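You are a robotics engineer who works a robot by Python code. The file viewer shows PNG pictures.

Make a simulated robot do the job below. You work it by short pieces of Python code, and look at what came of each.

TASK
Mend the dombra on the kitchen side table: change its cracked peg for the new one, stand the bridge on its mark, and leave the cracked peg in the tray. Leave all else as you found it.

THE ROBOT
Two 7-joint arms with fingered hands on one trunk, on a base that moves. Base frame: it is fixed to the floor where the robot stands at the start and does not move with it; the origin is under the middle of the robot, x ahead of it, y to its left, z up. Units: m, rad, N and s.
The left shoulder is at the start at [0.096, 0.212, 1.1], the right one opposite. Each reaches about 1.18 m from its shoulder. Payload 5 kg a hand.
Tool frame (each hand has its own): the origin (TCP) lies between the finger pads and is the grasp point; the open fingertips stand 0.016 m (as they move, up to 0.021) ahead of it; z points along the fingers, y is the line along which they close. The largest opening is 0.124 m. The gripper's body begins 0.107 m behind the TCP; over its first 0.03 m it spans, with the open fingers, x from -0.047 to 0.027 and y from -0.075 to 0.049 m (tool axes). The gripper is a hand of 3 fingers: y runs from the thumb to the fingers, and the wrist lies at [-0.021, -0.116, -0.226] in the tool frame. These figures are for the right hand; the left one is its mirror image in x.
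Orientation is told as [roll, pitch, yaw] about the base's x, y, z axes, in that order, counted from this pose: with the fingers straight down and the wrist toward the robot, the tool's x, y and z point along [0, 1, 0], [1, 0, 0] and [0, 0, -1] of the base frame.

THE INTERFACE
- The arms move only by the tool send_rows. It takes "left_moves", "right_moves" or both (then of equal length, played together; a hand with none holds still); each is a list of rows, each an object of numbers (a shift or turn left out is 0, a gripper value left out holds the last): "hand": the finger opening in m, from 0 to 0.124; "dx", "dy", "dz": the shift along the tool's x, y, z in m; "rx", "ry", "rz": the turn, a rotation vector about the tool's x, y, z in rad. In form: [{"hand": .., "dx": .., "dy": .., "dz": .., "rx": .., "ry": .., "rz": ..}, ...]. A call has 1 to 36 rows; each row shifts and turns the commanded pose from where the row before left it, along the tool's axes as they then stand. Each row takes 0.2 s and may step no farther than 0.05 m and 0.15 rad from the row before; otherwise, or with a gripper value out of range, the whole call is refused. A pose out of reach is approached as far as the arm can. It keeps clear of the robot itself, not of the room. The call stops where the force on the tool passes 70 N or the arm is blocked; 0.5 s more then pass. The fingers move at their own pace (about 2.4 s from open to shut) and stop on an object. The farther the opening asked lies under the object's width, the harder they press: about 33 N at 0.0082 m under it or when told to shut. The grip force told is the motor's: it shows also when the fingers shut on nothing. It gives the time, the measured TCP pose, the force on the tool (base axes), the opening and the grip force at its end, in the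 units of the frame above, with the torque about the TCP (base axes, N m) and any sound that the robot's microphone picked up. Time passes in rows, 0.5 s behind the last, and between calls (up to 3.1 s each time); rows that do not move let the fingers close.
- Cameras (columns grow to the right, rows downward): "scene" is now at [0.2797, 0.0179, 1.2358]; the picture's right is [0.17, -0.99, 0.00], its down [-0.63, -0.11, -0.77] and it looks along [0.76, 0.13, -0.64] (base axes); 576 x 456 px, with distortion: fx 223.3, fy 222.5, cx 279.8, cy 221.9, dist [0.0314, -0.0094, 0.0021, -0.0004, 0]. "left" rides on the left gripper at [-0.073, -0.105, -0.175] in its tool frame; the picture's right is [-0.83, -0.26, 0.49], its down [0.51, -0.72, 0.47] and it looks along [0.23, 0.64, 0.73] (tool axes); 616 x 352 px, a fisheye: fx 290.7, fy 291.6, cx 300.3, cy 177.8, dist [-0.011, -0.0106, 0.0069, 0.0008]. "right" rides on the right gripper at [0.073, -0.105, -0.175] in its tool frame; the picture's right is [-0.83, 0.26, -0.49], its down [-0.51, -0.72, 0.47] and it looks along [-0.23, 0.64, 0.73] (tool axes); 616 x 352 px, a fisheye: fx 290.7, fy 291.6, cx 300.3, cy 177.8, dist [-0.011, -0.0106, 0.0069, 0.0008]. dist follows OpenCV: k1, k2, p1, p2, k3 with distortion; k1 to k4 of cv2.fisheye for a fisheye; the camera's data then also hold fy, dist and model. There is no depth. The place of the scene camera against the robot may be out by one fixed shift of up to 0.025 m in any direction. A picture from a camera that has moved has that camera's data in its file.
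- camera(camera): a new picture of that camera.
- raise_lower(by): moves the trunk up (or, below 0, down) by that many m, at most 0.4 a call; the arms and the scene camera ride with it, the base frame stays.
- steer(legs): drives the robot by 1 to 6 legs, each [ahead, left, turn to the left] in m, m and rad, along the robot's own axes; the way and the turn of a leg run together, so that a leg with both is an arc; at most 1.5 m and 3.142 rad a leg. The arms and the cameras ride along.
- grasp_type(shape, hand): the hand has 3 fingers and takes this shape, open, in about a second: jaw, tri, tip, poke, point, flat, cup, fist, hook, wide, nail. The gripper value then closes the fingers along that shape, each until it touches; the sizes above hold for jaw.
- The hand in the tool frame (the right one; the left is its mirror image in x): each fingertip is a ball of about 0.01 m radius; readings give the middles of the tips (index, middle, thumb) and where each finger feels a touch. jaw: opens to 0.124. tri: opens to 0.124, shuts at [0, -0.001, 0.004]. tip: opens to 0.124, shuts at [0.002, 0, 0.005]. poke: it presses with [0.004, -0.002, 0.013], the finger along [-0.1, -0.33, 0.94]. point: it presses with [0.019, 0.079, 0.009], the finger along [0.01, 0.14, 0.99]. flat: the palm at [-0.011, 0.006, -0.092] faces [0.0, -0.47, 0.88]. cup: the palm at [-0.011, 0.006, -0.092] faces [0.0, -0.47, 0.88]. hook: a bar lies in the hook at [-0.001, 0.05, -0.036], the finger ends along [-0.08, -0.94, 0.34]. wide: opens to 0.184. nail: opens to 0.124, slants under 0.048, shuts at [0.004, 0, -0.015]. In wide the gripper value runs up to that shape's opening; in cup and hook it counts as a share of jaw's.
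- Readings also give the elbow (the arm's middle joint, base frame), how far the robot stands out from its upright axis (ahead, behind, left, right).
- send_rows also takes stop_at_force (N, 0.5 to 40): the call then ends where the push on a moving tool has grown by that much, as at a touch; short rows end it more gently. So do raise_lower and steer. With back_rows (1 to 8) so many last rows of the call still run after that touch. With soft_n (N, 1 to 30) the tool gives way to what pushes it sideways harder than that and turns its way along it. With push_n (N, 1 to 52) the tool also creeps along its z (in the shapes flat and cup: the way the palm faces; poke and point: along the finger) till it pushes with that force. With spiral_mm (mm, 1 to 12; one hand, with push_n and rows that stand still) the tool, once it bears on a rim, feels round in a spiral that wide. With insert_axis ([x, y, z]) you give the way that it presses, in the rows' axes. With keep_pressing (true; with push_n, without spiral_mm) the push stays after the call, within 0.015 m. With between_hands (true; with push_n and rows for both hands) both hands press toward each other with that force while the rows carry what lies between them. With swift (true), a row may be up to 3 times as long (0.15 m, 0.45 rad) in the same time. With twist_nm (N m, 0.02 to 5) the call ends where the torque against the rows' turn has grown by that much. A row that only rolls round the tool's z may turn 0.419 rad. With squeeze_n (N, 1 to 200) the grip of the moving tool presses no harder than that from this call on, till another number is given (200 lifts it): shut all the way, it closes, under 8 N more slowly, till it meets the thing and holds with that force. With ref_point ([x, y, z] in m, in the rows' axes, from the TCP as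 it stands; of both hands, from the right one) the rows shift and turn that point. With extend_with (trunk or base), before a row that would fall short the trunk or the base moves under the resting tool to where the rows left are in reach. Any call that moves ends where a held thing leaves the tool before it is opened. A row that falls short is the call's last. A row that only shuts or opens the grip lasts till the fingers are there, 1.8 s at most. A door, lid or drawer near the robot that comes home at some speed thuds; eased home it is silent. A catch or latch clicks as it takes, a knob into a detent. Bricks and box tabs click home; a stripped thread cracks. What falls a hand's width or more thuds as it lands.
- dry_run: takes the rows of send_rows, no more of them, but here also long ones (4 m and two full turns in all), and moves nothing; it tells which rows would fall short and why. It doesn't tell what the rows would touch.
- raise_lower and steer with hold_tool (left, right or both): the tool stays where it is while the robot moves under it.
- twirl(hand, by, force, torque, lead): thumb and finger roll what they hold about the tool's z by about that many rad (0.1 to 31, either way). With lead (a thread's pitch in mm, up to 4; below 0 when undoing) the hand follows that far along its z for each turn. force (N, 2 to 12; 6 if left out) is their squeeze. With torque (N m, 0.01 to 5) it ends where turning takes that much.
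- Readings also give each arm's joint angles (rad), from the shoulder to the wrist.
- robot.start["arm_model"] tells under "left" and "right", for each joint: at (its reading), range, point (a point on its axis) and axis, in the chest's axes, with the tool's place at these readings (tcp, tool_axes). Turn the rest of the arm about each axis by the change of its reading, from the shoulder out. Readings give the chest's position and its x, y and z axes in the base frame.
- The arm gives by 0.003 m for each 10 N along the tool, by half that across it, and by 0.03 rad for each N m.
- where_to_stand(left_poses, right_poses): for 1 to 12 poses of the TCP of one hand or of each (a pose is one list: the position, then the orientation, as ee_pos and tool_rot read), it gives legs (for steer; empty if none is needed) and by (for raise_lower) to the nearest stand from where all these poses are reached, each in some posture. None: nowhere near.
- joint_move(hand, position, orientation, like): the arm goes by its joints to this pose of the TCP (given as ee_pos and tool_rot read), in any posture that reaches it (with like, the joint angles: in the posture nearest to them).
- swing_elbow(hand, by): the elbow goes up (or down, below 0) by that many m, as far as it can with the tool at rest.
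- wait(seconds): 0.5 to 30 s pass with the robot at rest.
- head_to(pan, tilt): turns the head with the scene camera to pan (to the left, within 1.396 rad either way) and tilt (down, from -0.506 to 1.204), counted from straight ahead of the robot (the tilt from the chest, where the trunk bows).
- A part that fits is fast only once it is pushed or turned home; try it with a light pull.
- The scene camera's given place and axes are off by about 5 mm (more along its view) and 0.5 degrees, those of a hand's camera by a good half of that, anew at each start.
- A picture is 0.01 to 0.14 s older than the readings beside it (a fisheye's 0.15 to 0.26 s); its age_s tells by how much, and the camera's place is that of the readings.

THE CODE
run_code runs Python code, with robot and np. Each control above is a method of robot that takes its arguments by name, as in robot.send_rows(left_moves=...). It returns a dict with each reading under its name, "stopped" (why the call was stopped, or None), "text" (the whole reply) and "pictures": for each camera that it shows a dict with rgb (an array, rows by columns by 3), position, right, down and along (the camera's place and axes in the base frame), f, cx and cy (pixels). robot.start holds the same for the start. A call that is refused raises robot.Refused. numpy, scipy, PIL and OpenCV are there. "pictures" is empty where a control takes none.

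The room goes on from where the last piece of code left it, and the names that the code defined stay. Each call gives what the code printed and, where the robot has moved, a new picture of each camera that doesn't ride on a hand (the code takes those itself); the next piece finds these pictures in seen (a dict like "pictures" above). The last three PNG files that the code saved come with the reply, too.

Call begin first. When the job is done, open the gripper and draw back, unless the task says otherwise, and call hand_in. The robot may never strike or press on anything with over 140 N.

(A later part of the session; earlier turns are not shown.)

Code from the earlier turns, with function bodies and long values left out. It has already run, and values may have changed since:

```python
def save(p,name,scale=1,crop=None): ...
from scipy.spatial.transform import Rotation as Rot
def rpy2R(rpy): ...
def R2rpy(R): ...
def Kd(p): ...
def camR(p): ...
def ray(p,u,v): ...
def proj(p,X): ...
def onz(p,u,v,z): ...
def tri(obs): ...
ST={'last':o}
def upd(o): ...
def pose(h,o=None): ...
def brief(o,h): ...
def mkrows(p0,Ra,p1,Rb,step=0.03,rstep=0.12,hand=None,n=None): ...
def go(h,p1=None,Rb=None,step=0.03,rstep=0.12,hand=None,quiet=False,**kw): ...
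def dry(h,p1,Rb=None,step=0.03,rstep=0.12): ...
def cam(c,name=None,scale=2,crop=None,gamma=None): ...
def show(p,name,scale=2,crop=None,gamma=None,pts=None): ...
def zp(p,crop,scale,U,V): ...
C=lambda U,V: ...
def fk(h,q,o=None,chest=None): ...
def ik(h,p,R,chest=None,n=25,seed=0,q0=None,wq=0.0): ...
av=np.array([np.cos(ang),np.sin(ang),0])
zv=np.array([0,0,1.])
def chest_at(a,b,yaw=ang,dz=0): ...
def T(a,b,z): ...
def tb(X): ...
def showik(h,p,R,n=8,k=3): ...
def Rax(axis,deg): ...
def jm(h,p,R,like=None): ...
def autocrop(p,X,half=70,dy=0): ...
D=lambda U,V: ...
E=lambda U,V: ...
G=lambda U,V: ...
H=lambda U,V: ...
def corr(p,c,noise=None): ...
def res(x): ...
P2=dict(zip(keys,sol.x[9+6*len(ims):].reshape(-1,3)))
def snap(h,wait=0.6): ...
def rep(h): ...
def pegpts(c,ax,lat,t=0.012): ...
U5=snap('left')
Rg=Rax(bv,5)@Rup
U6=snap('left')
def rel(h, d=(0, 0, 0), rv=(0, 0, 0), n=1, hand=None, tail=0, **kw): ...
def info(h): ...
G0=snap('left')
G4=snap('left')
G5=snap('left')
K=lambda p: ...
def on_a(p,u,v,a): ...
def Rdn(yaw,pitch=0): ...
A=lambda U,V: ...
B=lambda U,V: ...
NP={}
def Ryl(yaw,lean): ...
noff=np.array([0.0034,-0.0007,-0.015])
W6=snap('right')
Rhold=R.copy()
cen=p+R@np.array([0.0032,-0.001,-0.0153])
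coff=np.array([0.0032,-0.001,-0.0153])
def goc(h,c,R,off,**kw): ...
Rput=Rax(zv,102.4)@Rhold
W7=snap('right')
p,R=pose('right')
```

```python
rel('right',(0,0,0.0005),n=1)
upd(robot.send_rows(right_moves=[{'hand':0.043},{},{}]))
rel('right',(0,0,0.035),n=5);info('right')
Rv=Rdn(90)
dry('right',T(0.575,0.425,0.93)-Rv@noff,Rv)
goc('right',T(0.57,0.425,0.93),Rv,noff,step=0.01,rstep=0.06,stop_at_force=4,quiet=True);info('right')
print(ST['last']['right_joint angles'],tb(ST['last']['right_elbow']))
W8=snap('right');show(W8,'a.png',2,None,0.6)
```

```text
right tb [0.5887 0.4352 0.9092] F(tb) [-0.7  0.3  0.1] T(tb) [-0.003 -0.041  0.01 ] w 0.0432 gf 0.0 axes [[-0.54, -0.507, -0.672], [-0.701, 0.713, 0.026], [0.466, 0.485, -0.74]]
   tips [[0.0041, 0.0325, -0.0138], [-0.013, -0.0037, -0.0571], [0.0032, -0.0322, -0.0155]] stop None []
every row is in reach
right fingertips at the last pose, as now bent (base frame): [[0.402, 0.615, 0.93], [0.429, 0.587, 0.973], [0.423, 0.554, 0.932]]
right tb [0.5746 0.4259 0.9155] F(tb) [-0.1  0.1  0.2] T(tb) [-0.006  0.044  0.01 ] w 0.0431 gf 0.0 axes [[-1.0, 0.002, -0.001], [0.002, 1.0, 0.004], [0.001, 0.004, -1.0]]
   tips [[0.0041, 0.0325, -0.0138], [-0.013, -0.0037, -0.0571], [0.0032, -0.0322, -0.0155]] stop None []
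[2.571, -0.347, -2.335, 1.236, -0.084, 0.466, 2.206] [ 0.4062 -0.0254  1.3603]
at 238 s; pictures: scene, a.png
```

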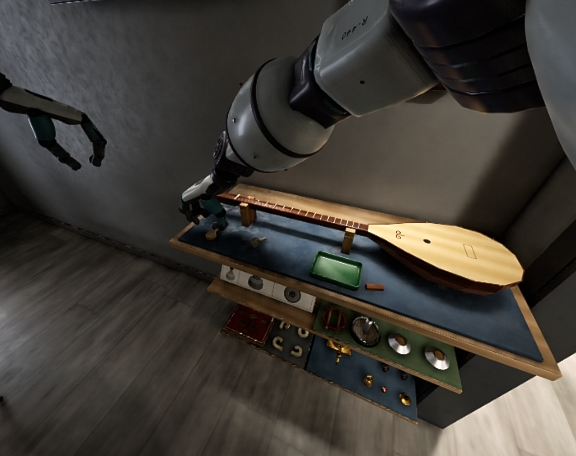

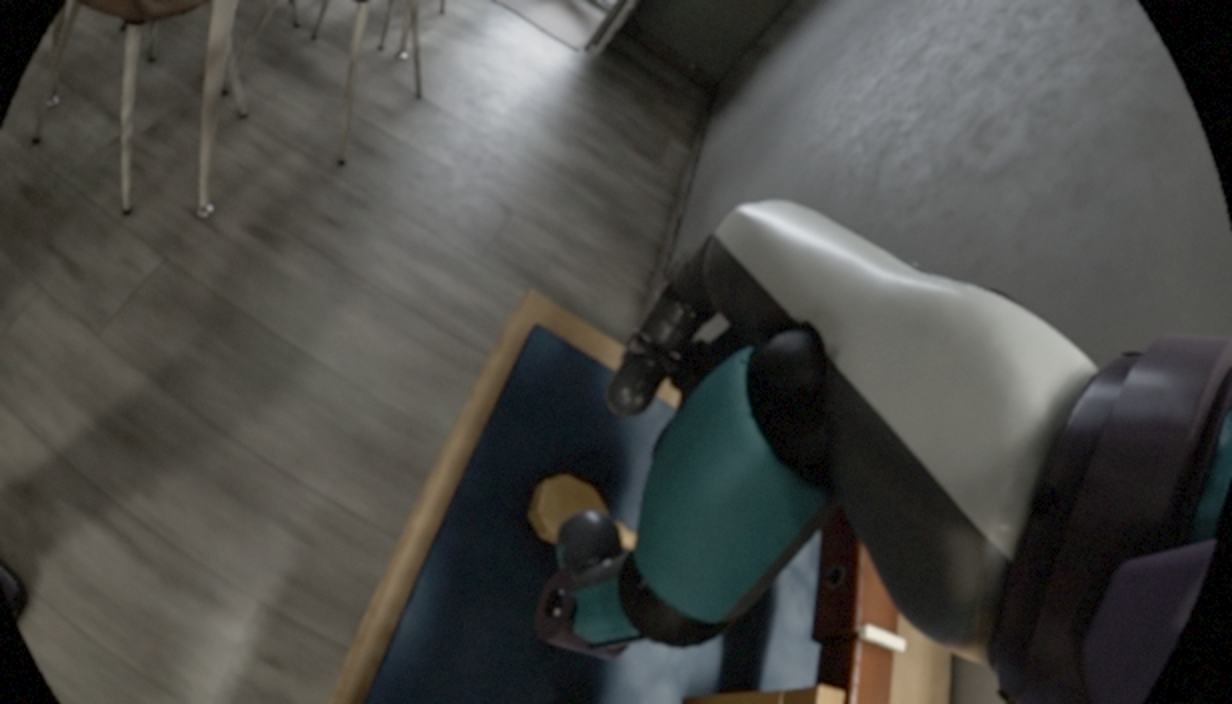

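```python
def pegmodel(c,ax,n=zv):
    lat=np.cross(n,ax); pts=[]
    for s,w in [(-0.0153,0.007),(-0.007,0.0141),(0.007,0.0141),(0.0168,0.006)]:
        for sg in (1,-1): pts.append(c+s*ax+sg*w*lat+0.0057*n)
    pts.append(c+0.0475*ax)
    return pts
goc('right',T(0.61,0.40,0.96),Rv,noff,quiet=True) if False else None
goc('right',T(0.585,0.405,0.955),Rv,noff,step=0.01,quiet=True)
W9=snap('right');c9=autocrop(W9,T(0.595,0.425,0.88),40);print(c9)
show(W9,'a.png',12,c9,0.55,pts=pegmodel(T(0.582,0.4255,0.878),av))
c8=autocrop(W8,T(0.595,0.425,0.88),40);print(c8)
show(W8,'b.png',12,c8,0.55,pts=pegmodel(T(0.582,0.4255,0.878),av))
```

```text
(241, 204, 321, 284)
(261, 223, 341, 303)
at 240 s; pictures: scene, a.png, b.png
```

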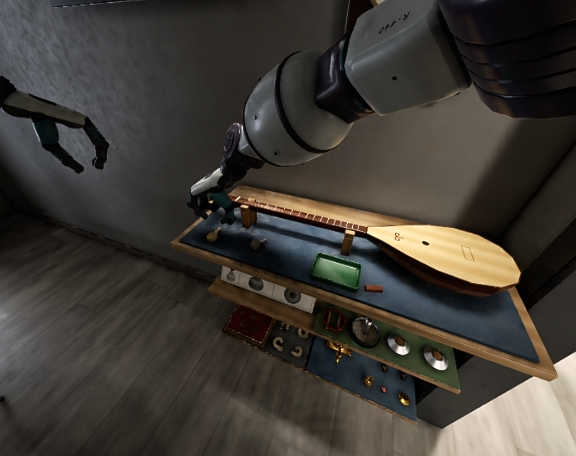

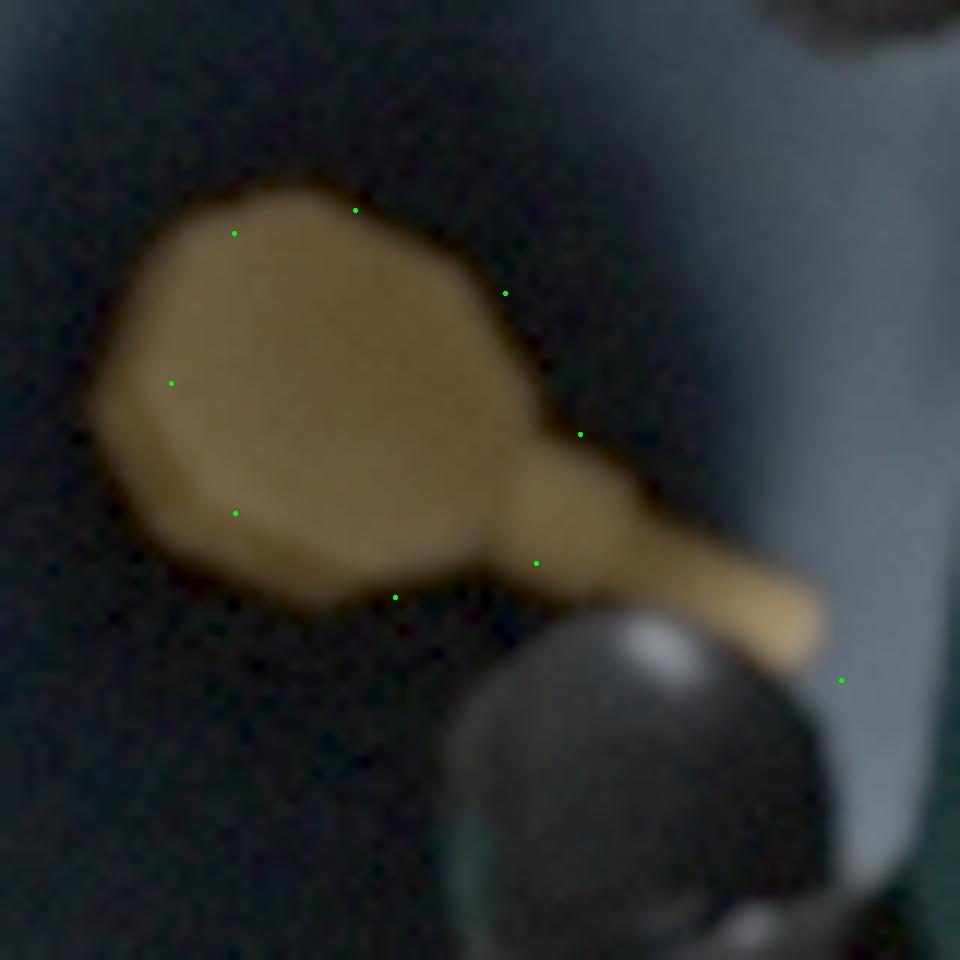

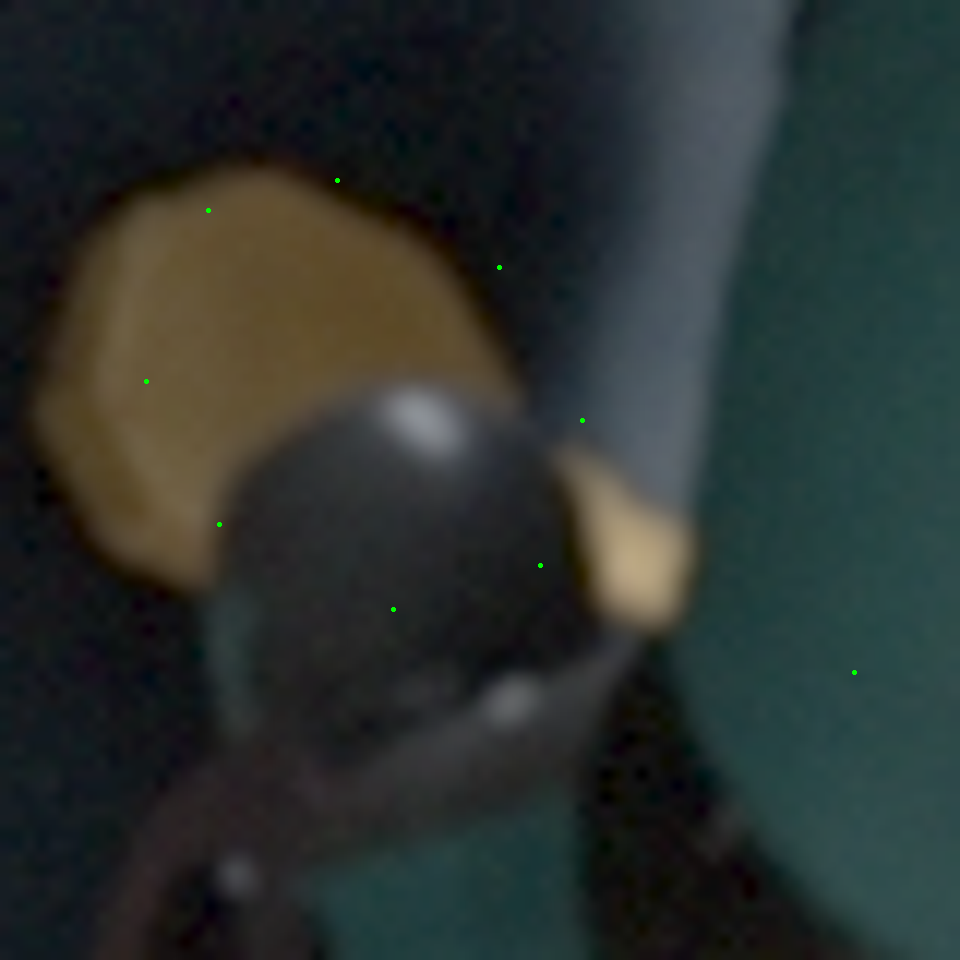

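```python
Rv=Rdn(91.5)
p,R=pose('right')
Rv=Rax(av,1.2)@Rv   # level the two tips
goc('right',T(0.580,0.425,0.905),Rv,noff,step=0.01,stop_at_force=3,quiet=True)
goc('right',T(0.580,0.425,0.889),Rv,noff,step=0.004,stop_at_force=2,quiet=True);info('right')
rel('right',(0,0,-0.009),n=12,stop_at_force=3.0);info('right')
o=ST['last'];p,R=pose('right');print([tb(p+R@np.array(t)) for t in o['right_fingertips']])
W10=snap('right');c10=autocrop(W10,T(0.58,0.425,0.88),55)
show(W10,'a.png',9,c10,0.55,pts=pegmodel(T(0.5785,0.425,0.878),av)+[W10['tool'][0]+W10['tool'][1]@t for t in W10['tips']])
```

```text
right tb [0.5821 0.4253 0.8719] F(tb) [-1.1  0.3  0.2] T(tb) [ 0.016  0.016 -0.02 ] w 0.0431 gf 0.1 axes [[-1.0, -0.025, -0.004], [-0.025, 0.999, 0.026], [0.003, 0.026, -1.0]]
   tips [[0.0041, 0.0325, -0.0138], [-0.013, -0.0037, -0.0571], [0.0032, -0.0322, -0.0155]] stop None []
right tb [0.5827 0.4268 0.8679] F(tb) [ 0.4 -0.3  1.2] T(tb) [0.038 0.051 0.   ] w 0.0433 gf 0.0 axes [[-1.0, -0.025, -0.002], [-0.025, 0.999, 0.024], [0.001, 0.024, -1.0]]
   tips [[0.0041, 0.0325, -0.0138], [-0.013, -0.0037, -0.0571], [0.0032, -0.0322, -0.0155]] stop stopped in row 6 (right hand): the force on the tool changed by as much as was asked; the commanded pose now lies on the row's line, as far along as the tool got ['right_touch: [[0.0095, 0.027, -0.0044], -, -]', "stopped in row 6 (right hand): the force on the tool changed by as much as was asked; the commanded pose now lies on the row's line, as far along as the tool got"]
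[array([0.5778, 0.4589, 0.8825]), array([0.5957, 0.4221, 0.9249]), array([0.5803, 0.3942, 0.8826])]
at 246 s; pictures: scene, a.png
```

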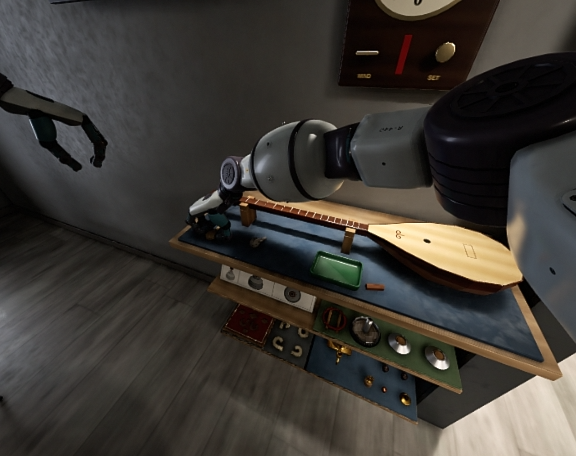

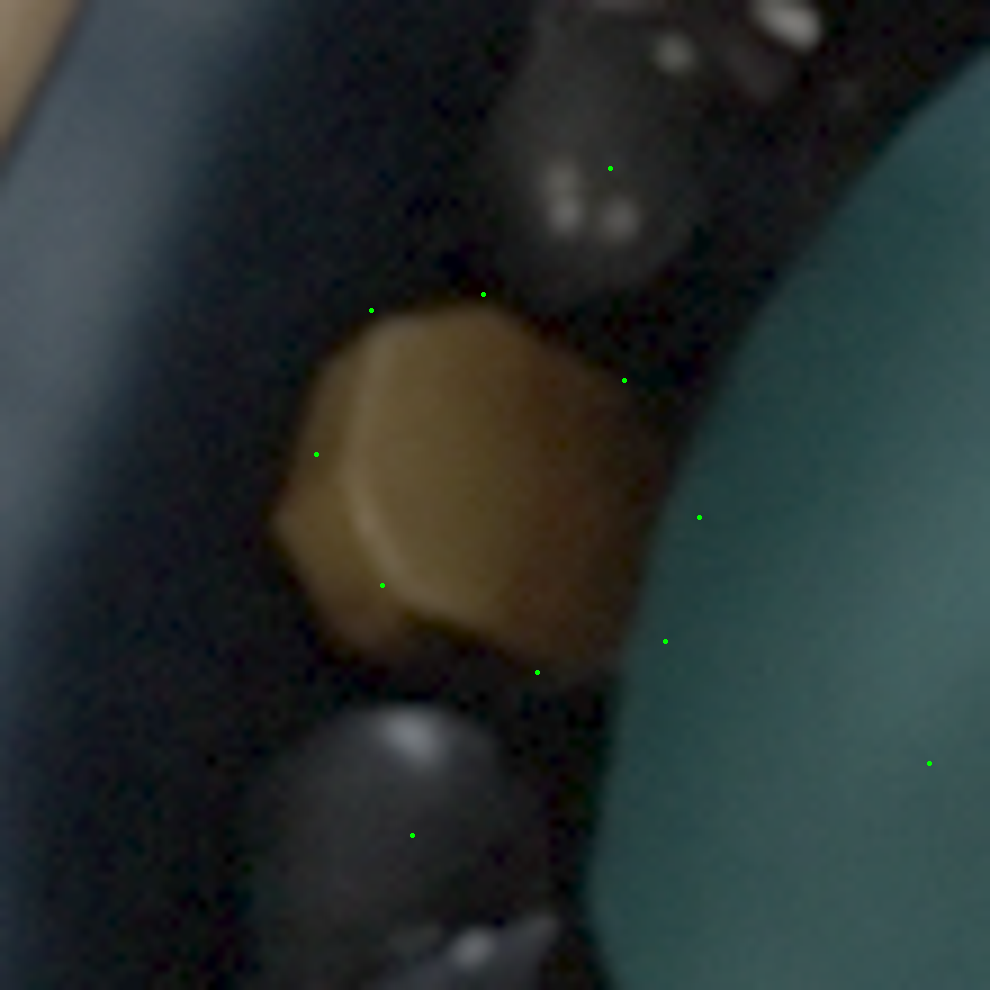

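```python
rel('right',(0.001,-0.0015,-0.0012),n=2,tail=2);info('right')
upd(robot.send_rows(right_moves=[{'hand':0.0},{},{},{},{},{}],squeeze_n=7));info('right')
rel('right',(0,0,0.014),n=4);info('right')
W11=snap('right');info('right')
p,R=pose('right');print([tb(p+R@t) for t in W11['tips']])
show(W11,'a.png',9,c10,0.55,pts=pegmodel(T(0.580,0.4245,0.890),av)+[W11['tool'][0]+W11['tool'][1]@t for t in W11['tips']])
```

```text
right tb [0.5829 0.4252 0.867 ] F(tb) [0.3 0.4 3.6] T(tb) [ 0.051  0.025 -0.01 ] w 0.0439 gf 0.1 axes [[-1.0, -0.028, -0.002], [-0.028, 0.999, 0.023], [0.001, 0.023, -1.0]]
   tips [[0.0036, 0.0315, -0.0146], [-0.013, -0.0037, -0.0571], [0.0032, -0.0329, -0.0164]] stop None ['left_mean force: [-0.02, -0.17, -0.35]', 'right_mean force: [0.42, 0.26, 2.99]', 'right_touch: [[0.0081, 0.0283, -0.004], -, [0.003, -0.0331, -0.0063]]']
right tb [0.5851 0.4242 0.867 ] F(tb) [-0.1  1.2  1.6] T(tb) [0.047 0.016 0.01 ] w 0.0239 gf 7.2 axes [[-1.0, -0.028, -0.0], [-0.028, 0.999, 0.022], [-0.001, 0.022, -1.0]]
   tips [[0.0055, 0.0202, -0.0153], [-0.013, -0.0051, -0.0601], [0.0031, -0.0239, -0.0171]] stop None ['left_mean force: [0.03, -0.01, -0.13]', 'right_mean force: [-0.16, 0.19, 2.05]', 'right_touch: [[0.0045, 0.0128, -0.0123], -, [0.0043, -0.0154, -0.0172]]']
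right tb [0.5863 0.4254 0.8837] F(tb) [1.6 0.8 3.7] T(tb) [-0.219  0.135  0.04 ] w 0.022 gf 6.8 axes [[-1.0, -0.026, -0.006], [-0.026, 0.999, 0.027], [0.005, 0.027, -1.0]]
   tips [[0.0045, 0.0203, -0.0137], [-0.0125, -0.002, -0.0708], [0.0031, -0.0239, -0.0171]] stop None ['right_touch: [[0.0041, 0.0134, -0.0146], -, [0.0041, -0.0158, -0.0166]]']
right tb [0.5842 0.4244 0.8813] F(tb) [ 0.3  0.8 -0.9] T(tb) [0.035 0.01  0.01 ] w 0.022 gf 7.1 axes [[-1.0, -0.027, -0.001], [-0.027, 0.999, 0.023], [0.0, 0.023, -1.0]]
   tips [[0.0045, 0.0203, -0.0137], [-0.0125, -0.002, -0.0708], [0.0031, -0.0239, -0.0171]] stop None ['left_mean force: [-0.24, 0.4, 0.05]', 'right_mean force: [-0.06, 0.04, 0.07]', 'right_touch: [[0.0035, 0.0125, -0.0139], -, [0.0041, -0.0149, -0.0162]]']
[array([0.5792, 0.4443, 0.8955]), array([0.5967, 0.4211, 0.952 ]), array([0.5817, 0.4001, 0.8978])]
at 251 s; pictures: scene, a.png
```

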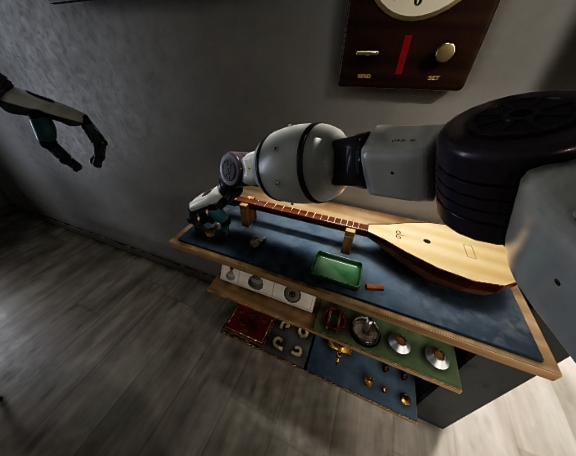

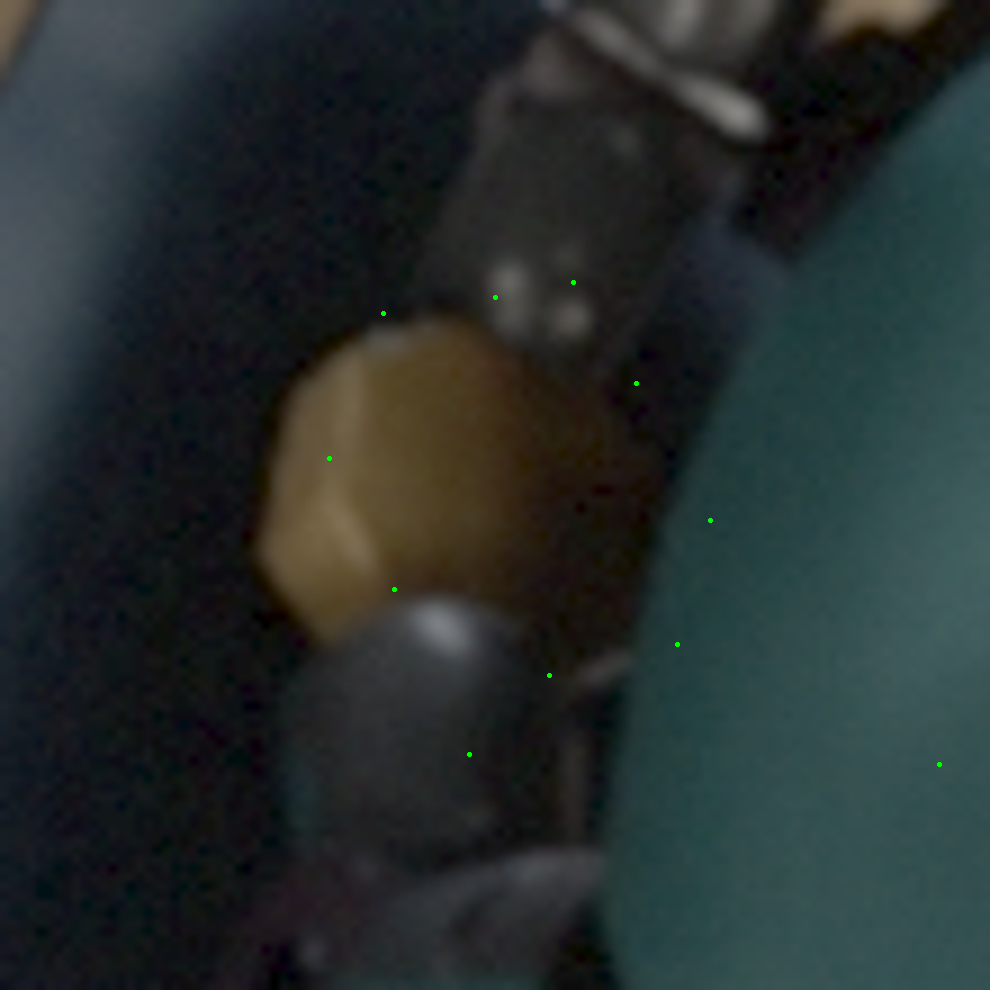

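```python
coff=np.array([0.0038,-0.0015,-0.0154])
goc('right',T(0.605,0.42,0.982),Rv,coff,step=0.006,quiet=True);upd(robot.wait(seconds=0.8));info('right')
print(ST['last']['right_joint angles'],tb(ST['last']['right_elbow']))
upd(robot.grasp_type(shape='tri',hand='left'))
upd(robot.send_rows(left_moves=[{'hand':0.03}]))
showik('left',T(0.50,0.66,1.08),Rg,n=5)
jm('left',T(0.50,0.66,1.08),Rg,like=[1.0,1.7,-0.5,2.2,0.9,-0.9,-2.1]);info('right')
dry('left',T(0.535,0.43,0.98),Rg)
```

```text
right tb [0.6069 0.4226 0.9658] F(tb) [ 0.3 -0.1 -0.2] T(tb) [ 0.    0.   -0.01] w 0.022 gf 6.6 axes [[-1.0, -0.027, -0.001], [-0.027, 0.999, 0.023], [0.0, 0.023, -1.0]]
   tips [[0.0045, 0.0203, -0.0137], [-0.0125, -0.002, -0.0708], [0.0031, -0.0239, -0.0171]] stop None ['left_mean force: [-0.15, 0.08, 0.2]', 'right_mean force: [0.28, 0.3, -0.06]', 'right_touch: [[0.0033, 0.0126, -0.0144], -, [0.0041, -0.0144, -0.017]]']
[2.136, -0.143, -1.632, 1.134, -1.26, 0.899, 2.723] [ 0.4656 -0.1096  1.2031]
   [ 1.61  2.03 -1.2   2.12 -1.6   0.56  0.23] elbow [-0.15  0.66  1.29] wrist [0.29 0.64 1.22]
   [-0.21  1.08  1.11  2.12 -1.83  1.17  0.11] elbow [-0.12  0.65  1.04] wrist [0.29 0.64 1.21]
   [-0.41  1.12  1.22  2.12  1.35 -1.07 -3.  ] elbow [-0.13  0.66  1.08] wrist [0.29 0.64 1.22]
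left pos [0.2674, 0.7835, 1.0799] rot [-0.008, 1.48, -2.831] F [0.5, 0.5, 0.4] T [-0.01, -0.01, -0.01] w 0.0305 gf 0.0 stop None ['right_touch: [[0.0032, 0.0127, -0.0117], -, [0.004, -0.015, -0.016]]']
[0.81, 2.306, -0.871, 2.119, -0.086, 0.056, -1.038] [-0.0568  0.5875  1.4906]
right tb [0.6068 0.4224 0.9665] F(tb) [-0.1  1.   0.3] T(tb) [-0.044 -0.006  0.01 ] w 0.0226 gf 8.2 axes [[-1.0, -0.027, -0.001], [-0.027, 0.999, 0.023], [0.0, 0.023, -1.0]]
   tips [[0.005, 0.0202, -0.0155], [-0.0125, -0.002, -0.0708], [0.003, -0.0235, -0.0165]] stop None ['right_touch: [[0.0032, 0.0127, -0.0117], -, [0.004, -0.015, -0.016]]']
every row is in reach
left fingertips at the last pose, as now bent (base frame): [[0.372, 0.589, 0.955], [0.379, 0.566, 0.956], [0.378, 0.578, 1.006]]
at 262 s; pictures: scene
```

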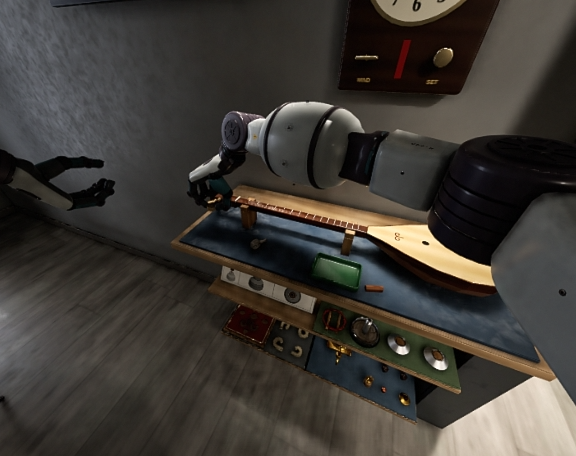

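```python
go('left',T(0.52,0.50,1.01),Rg,step=0.015,quiet=True);X1=snap('left');info('left');print(ST['last']['left_joint angles'],tb(ST['last']['left_elbow']))
go('left',T(0.54,0.425,0.978),Rg,step=0.012,stop_at_force=4,quiet=True);X2=snap('left');info('left');info('right');print(ST['last']['left_joint angles'],tb(ST['last']['left_elbow']))
pr,Rr=pose('right');cg=pr+Rr@coff-0.005*zv;print(tb(cg))
cx1=autocrop(X1,cg,55);cx2=autocrop(X2,cg,55);print(cx1,cx2)
show(X1,'a.png',9,cx1,0.6,pts=pegmodel(cg,av));show(X2,'b.png',9,cx2,0.6,pts=pegmodel(cg,av));show(X1,'c.png',2,None,0.6)
```

```text
left tb [0.5218 0.502  1.011 ] F(tb) [-0.4  0.4 -0.7] T(tb) [0.003 0.009 0.03 ] w 0.0305 gf 0.1 axes [[0.002, -1.0, -0.001], [-0.085, 0.001, -0.996], [0.996, 0.002, -0.085]]
   tips [[-0.0117, 0.0251, 0.0043], [0.0128, 0.0237, 0.0039], [-0.0005, -0.0255, 0.0029]] stop None ['left_mean force: [0.09, 0.06, 0.16]', 'right_mean force: [-0.06, 0.32, 0.0]', 'right_touch: [[0.0027, 0.0133, -0.012], -, [0.0043, -0.0152, -0.0163]]']
[0.527, 2.232, -0.59, 2.382, 0.052, -0.398, -1.082] [0.0347 0.6021 1.473 ]
left tb [0.5384 0.424  0.9769] F(tb) [-0.2 -0.6 -0.2] T(tb) [ 0.006 -0.013 -0.02 ] w 0.0305 gf 0.1 axes [[0.0, -1.0, -0.001], [-0.085, 0.001, -0.996], [0.996, 0.0, -0.085]]
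   tips [[-0.0117, 0.0251, 0.0043], [0.0128, 0.0237, 0.0039], [-0.0005, -0.0255, 0.0029]] stop None ['left_mean force: [-0.23, 0.05, -0.17]', 'right_mean force: [-0.22, -0.08, -0.27]', 'right_touch: [[0.0029, 0.0132, -0.0123], -, [0.004, -0.0147, -0.016]]']
right tb [0.607  0.4224 0.9662] F(tb) [ 0.4  0.3 -0.5] T(tb) [-0.022 -0.003 -0.01 ] w 0.0226 gf 6.8 axes [[-1.0, -0.027, -0.001], [-0.027, 0.999, 0.023], [0.0, 0.023, -1.0]]
   tips [[0.005, 0.0202, -0.0155], [-0.0125, -0.002, -0.0708], [0.003, -0.0235, -0.0165]] stop None ['left_mean force: [-0.23, 0.05, -0.17]', 'right_mean force: [-0.22, -0.08, -0.27]', 'right_touch: [[0.0029, 0.0132, -0.0123], -, [0.004, -0.0147, -0.016]]']
[0.246, 2.194, -0.298, 2.443, 0.119, -0.627, -1.07] [0.1124 0.6065 1.4423]
[0.6033 0.4204 0.9766]
(212, 217, 322, 327) (277, 208, 387, 318)
at 270 s; pictures: scene, a.png, b.png, c.png
```

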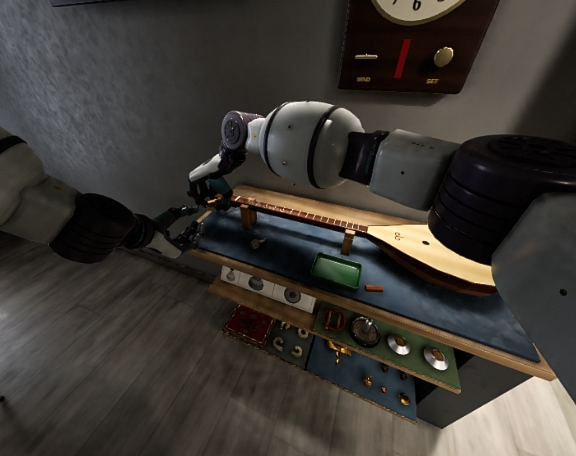

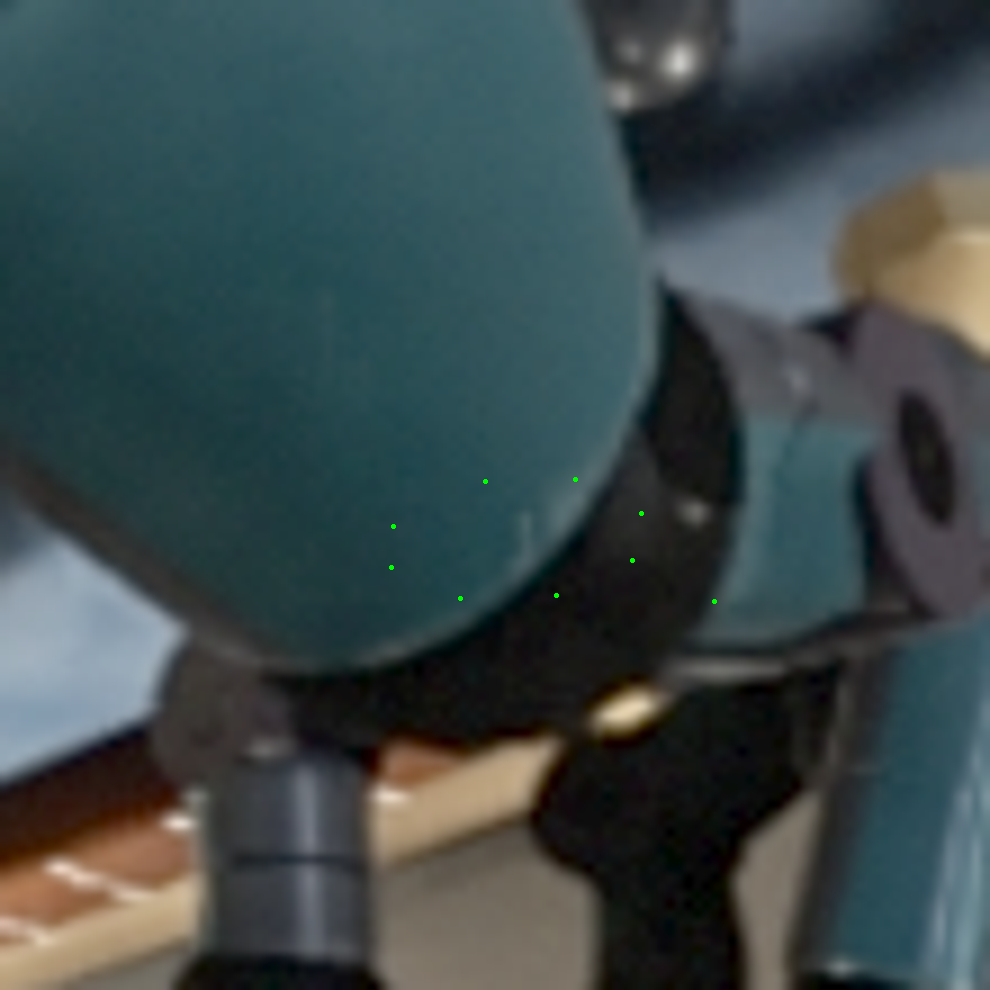

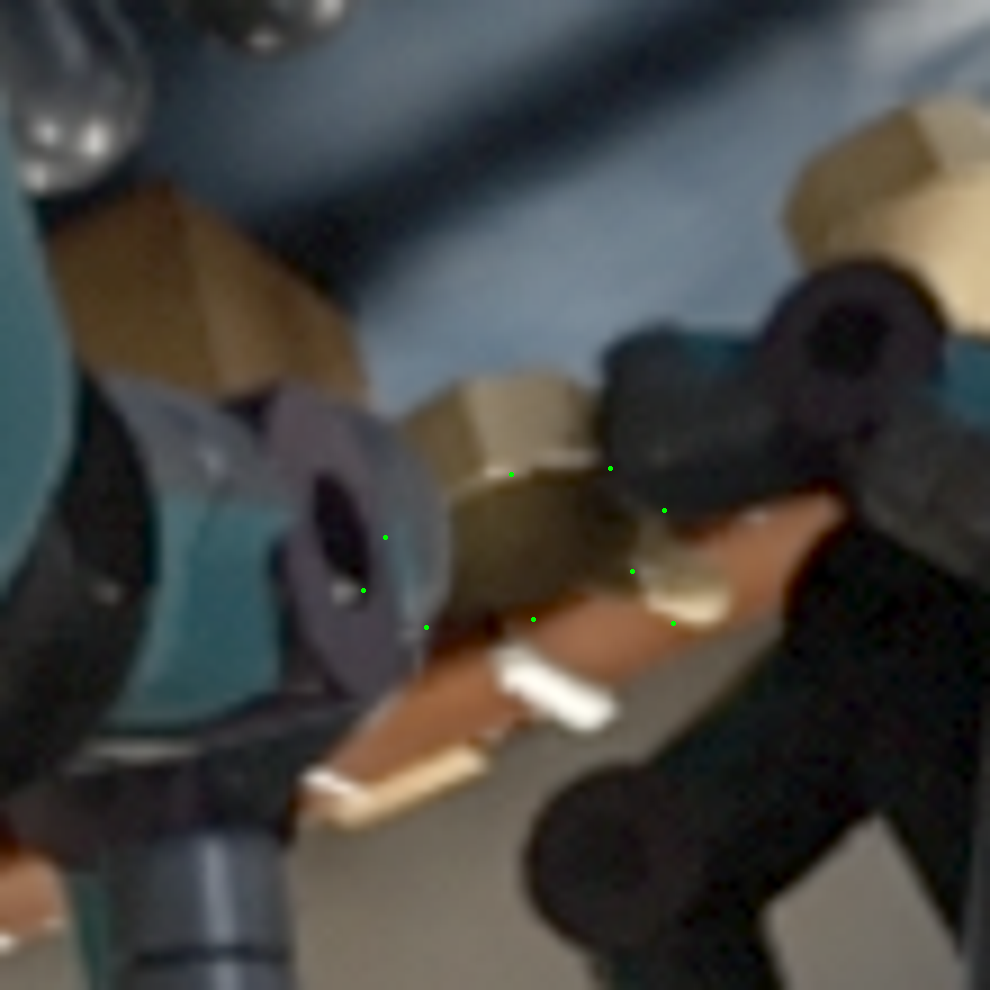

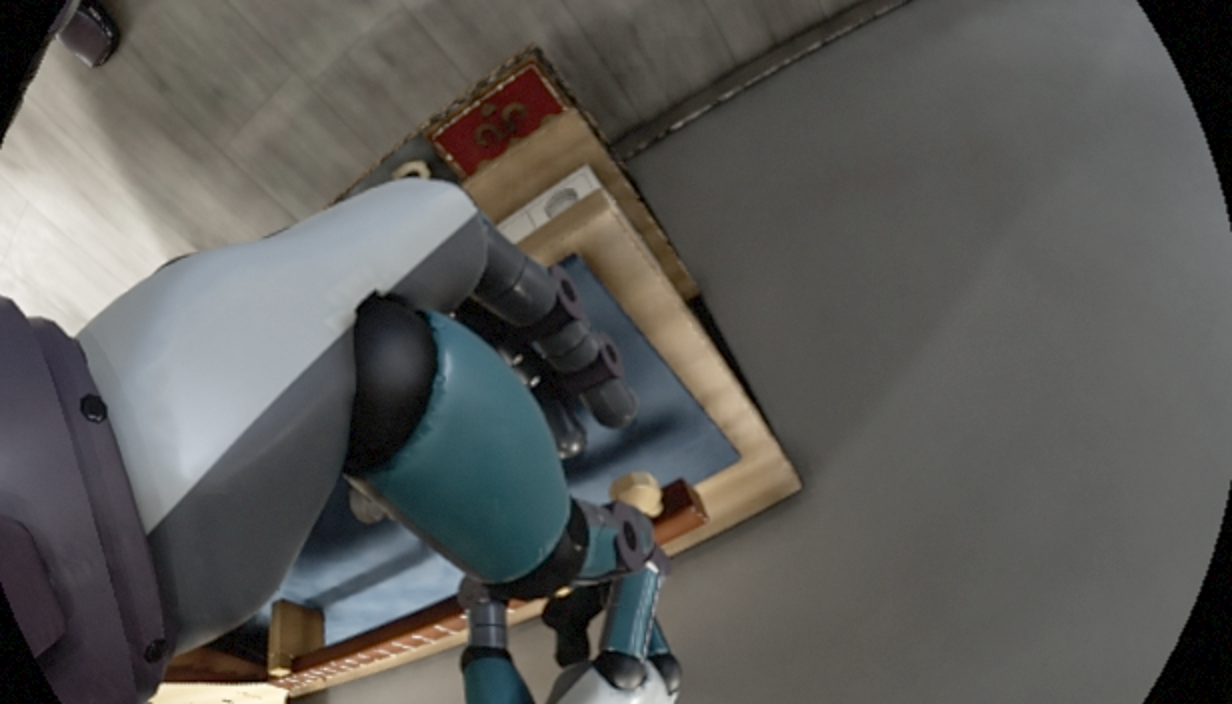

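```python
upd(robot.send_rows(left_moves=[{'hand':0.07}]))
X3=snap('left',0.9)
go('left',T(0.54,0.375,1.015),Rg,step=0.012,stop_at_force=4,quiet=True);X4=snap('left');info('left')
cx3=autocrop(X3,cg+0.01*av,40);cx4=autocrop(X4,cg+0.01*av,40);print(cx3,cx4)
show(X3,'a.png',12,cx3,0.5,pts=pegmodel(cg,av));show(X4,'b.png',12,cx4,0.5,pts=pegmodel(cg,av))
```

```text
left tb [0.5398 0.3729 1.0156] F(tb) [ 0.4 -0.7  0.1] T(tb) [-0.038  0.013  0.   ] w 0.0678 gf 0.0 axes [[-0.002, -1.0, 0.001], [-0.088, -0.001, -0.996], [0.996, -0.002, -0.088]]
   tips [[-0.0116, 0.0447, 0.0052], [0.0112, 0.0457, 0.0034], [0.0008, -0.0451, 0.0034]] stop None ['left_mean force: [0.3, 0.16, -0.07]', 'right_mean force: [0.03, -0.23, -0.15]', 'right_touch: [[0.0034, 0.013, -0.0138], -, [0.0038, -0.015, -0.0159]]']
(296, 226, 376, 306) (328, 167, 408, 247)
at 276 s; pictures: scene, a.png, b.png
```

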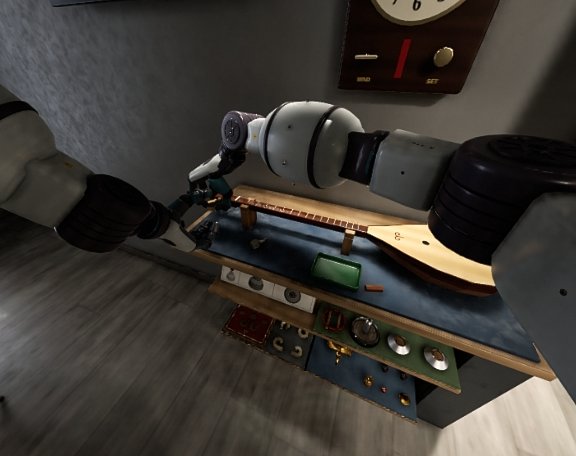

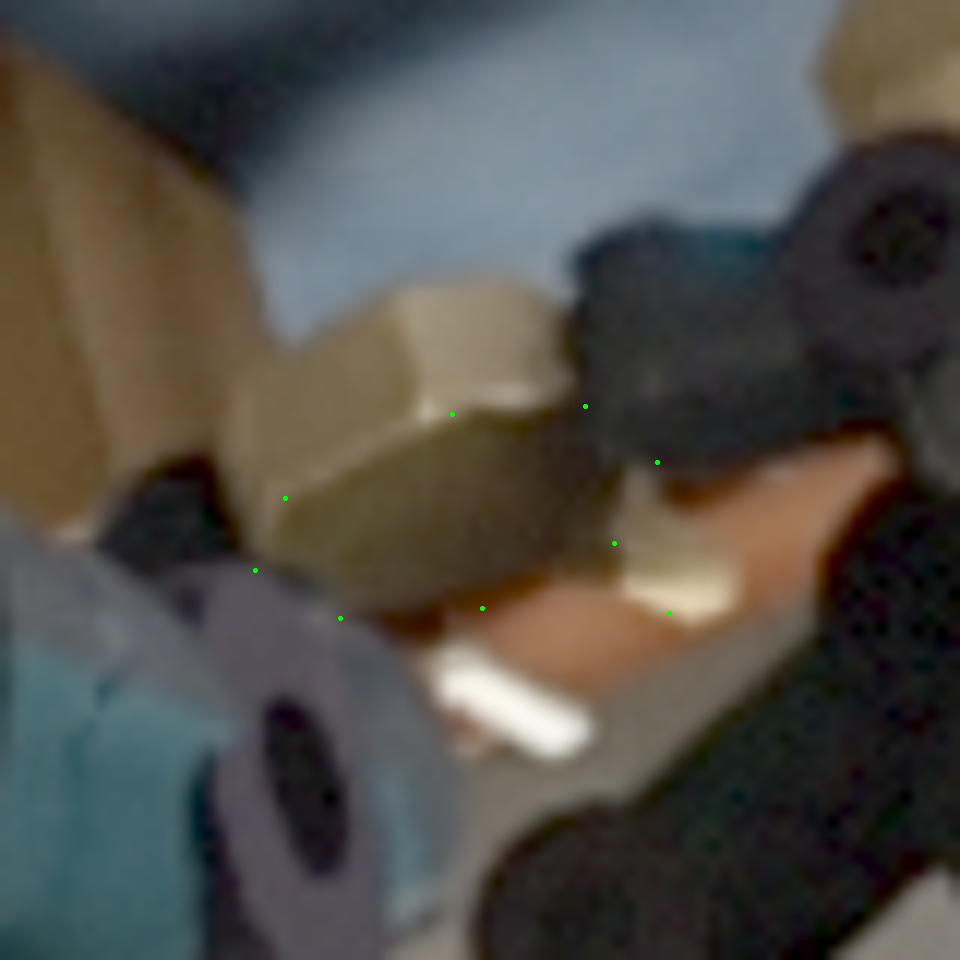

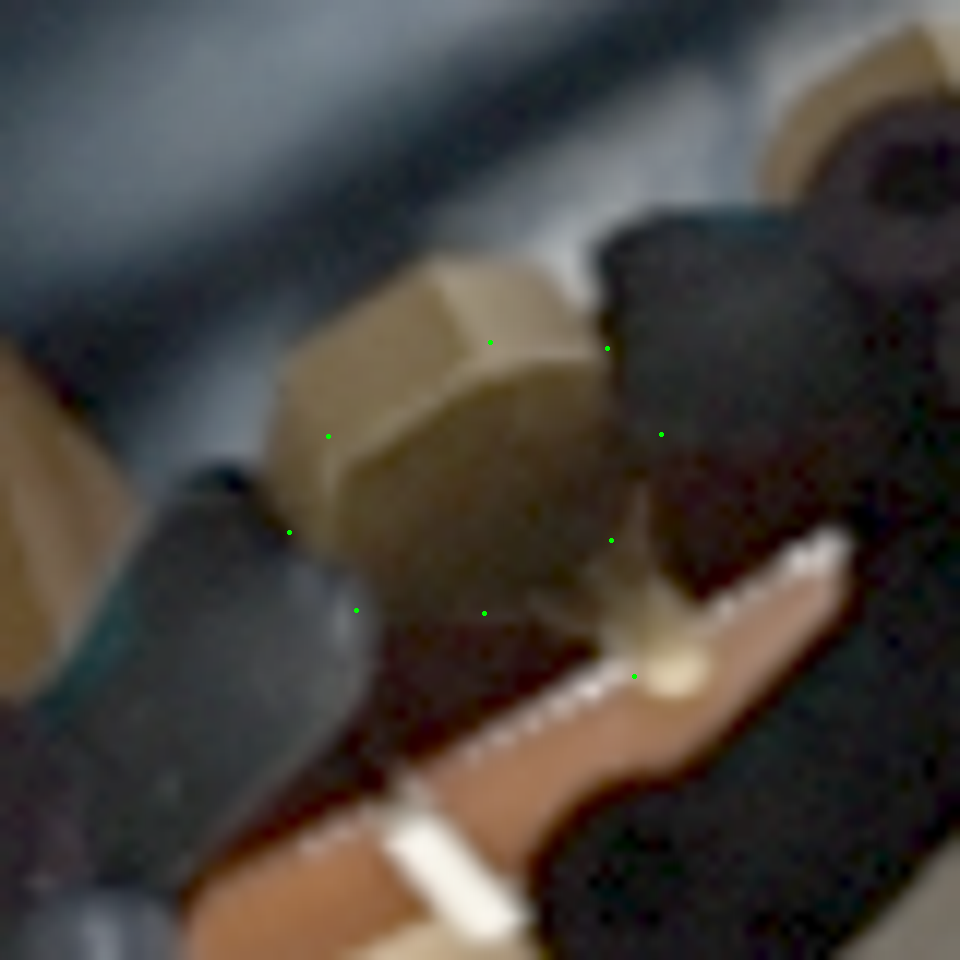

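```python
A=lambda U,V:zp(X3,cx3,12,U,V);B=lambda U,V:zp(X4,cx4,12,U,V)
for k,v in dict(endL=[A(428,410),B(478,375)],endR=[A(272,505),B(335,472)],endLb=[A(395,288),B(432,262)],endRb=[A(238,382),B(285,368)],tip=[A(692,585),B(675,662)],nutn=[A(452,675),B(402,835)],nutf=[A(572,745),B(505,928)]).items():
    X,e=tri(v);print(k,tb(X),e)
print(tb(P2['nut_near']),tb(P2['nut_far']))
for p,cx in ((X3,cx3),(X4,cx4)):
    print((proj(p,[P2['nut_near']-0.001*av,P2['nut_far']-0.001*av])+0.5-np.array(cx[:2]))*12)
for p in (U5,U6,G0,G4,G5,X1,X2,X3,X4):
    t,R=p['tool'];print(R.T@(p['position']-t),Rot.from_matrix(R.T@camR(p)).as_rotvec())
```

```text
endL [0.5946 0.4243 0.9784] [0.001, 0.001]
endR [0.5924 0.4114 0.981 ] [0.0011, 0.0011]
endLb [0.5922 0.4254 0.9689] [0.0007, 0.0007]
endRb [0.5931 0.4112 0.9696] [0.0009, 0.0009]
tip [0.6521 0.4236 0.9754] [0.0011, 0.0011]
nutn [0.6858 0.3883 0.958 ] [0.001, 0.001]
nutf [0.7087 0.3906 0.9613] [0.0009, 0.0009]
[0.6797 0.3916 0.9615] [0.7071 0.3916 0.9621]
[[469.5708 679.088 ]
 [580.8048 747.0012]]
[[408.9054 815.5906]
 [500.6735 917.7843]]
[-0.0714 -0.1053 -0.1705] [-0.5603 -0.8514 -2.5169]
[-0.0714 -0.1044 -0.1711] [-0.5599 -0.8472 -2.5159]
[-0.0698 -0.1057 -0.1712] [-0.5588 -0.853  -2.5148]
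[-0.0707 -0.1067 -0.1714] [-0.5574 -0.8485 -2.5165]
[-0.0704 -0.1062 -0.1714] [-0.5571 -0.8497 -2.5178]
[-0.0723 -0.1038 -0.1736] [-0.555  -0.8494 -2.518 ]
[-0.0712 -0.1046 -0.1732] [-0.5553 -0.849  -2.5179]
[-0.0712 -0.1049 -0.1729] [-0.5559 -0.8513 -2.5173]
[-0.0714 -0.1062 -0.1717] [-0.5575 -0.8499 -2.516 ]
at 276 s; pictures: none, as the robot has not moved
```

```python
upd(robot.send_rows(left_moves=[{'hand':0.028}]))
Rh=Rax(zv,2.5)@Rg
go('left',T(0.56,0.418,0.976),Rh,step=0.012,stop_at_force=3,quiet=True);info('left')
go('left',T(0.599,0.420,0.976),Rh,step=0.005,stop_at_force=2,quiet=True);
X5=snap('left');info('left');info('right')
show(X5,'a.png',8,(250,170,390,310),0.5);show(U6,'b.png',8,(250,170,390,310),0.6)
```

```text
left tb [0.5602 0.419  0.9761] F(tb) [-0.5 -0.6 -1. ] T(tb) [-0.013  0.025  0.03 ] w 0.0274 gf 0.0 axes [[0.042, -0.999, 0.0], [-0.086, -0.004, -0.996], [0.995, 0.042, -0.086]]
   tips [[-0.0117, 0.0222, 0.0045], [0.0116, 0.0222, 0.0045], [-0.0003, -0.0243, 0.0042]] stop None ['right_touch: [[0.0033, 0.0134, -0.0137], -, [0.0033, -0.0147, -0.0158]]']
left tb [0.5977 0.4197 0.9737] F(tb) [-1.4 -0.6 -1.2] T(tb) [ 0.038 -0.044 -0.03 ] w 0.0286 gf 0.0 axes [[0.042, -0.999, 0.003], [-0.093, -0.006, -0.996], [0.995, 0.042, -0.094]]
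   tips [[-0.0117, 0.0222, 0.0045], [0.0116, 0.0222, 0.0045], [-0.0002, -0.024, 0.0025]] stop None ['left_mean force: [-0.56, -0.54, -0.84]', 'left_touch: [-, -, [-0.0053, -0.0301, 0.0139]]', 'right_mean force: [0.39, 0.25, 0.92]', 'right_touch: [[0.0026, 0.0134, -0.013], [-0.0068, 0.0037, -0.0379], [0.0039, -0.015, -0.016]]']
right tb [0.6082 0.4214 0.9659] F(tb) [0.2 0.  0. ] T(tb) [-0.003  0.054  0.04 ] w 0.0227 gf 6.6 axes [[-1.0, -0.027, 0.0], [-0.027, 0.999, 0.023], [-0.001, 0.023, -1.0]]
   tips [[0.005, 0.0202, -0.0155], [-0.0125, -0.002, -0.0708], [0.0031, -0.0236, -0.0168]] stop None ['left_mean force: [-0.56, -0.54, -0.84]', 'left_touch: [-, -, [-0.0053, -0.0301, 0.0139]]', 'right_mean force: [0.39, 0.25, 0.92]', 'right_touch: [[0.0026, 0.0134, -0.013], [-0.0068, 0.0037, -0.0379], [0.0039, -0.015, -0.016]]']
at 283 s; pictures: scene, a.png, b.png
```

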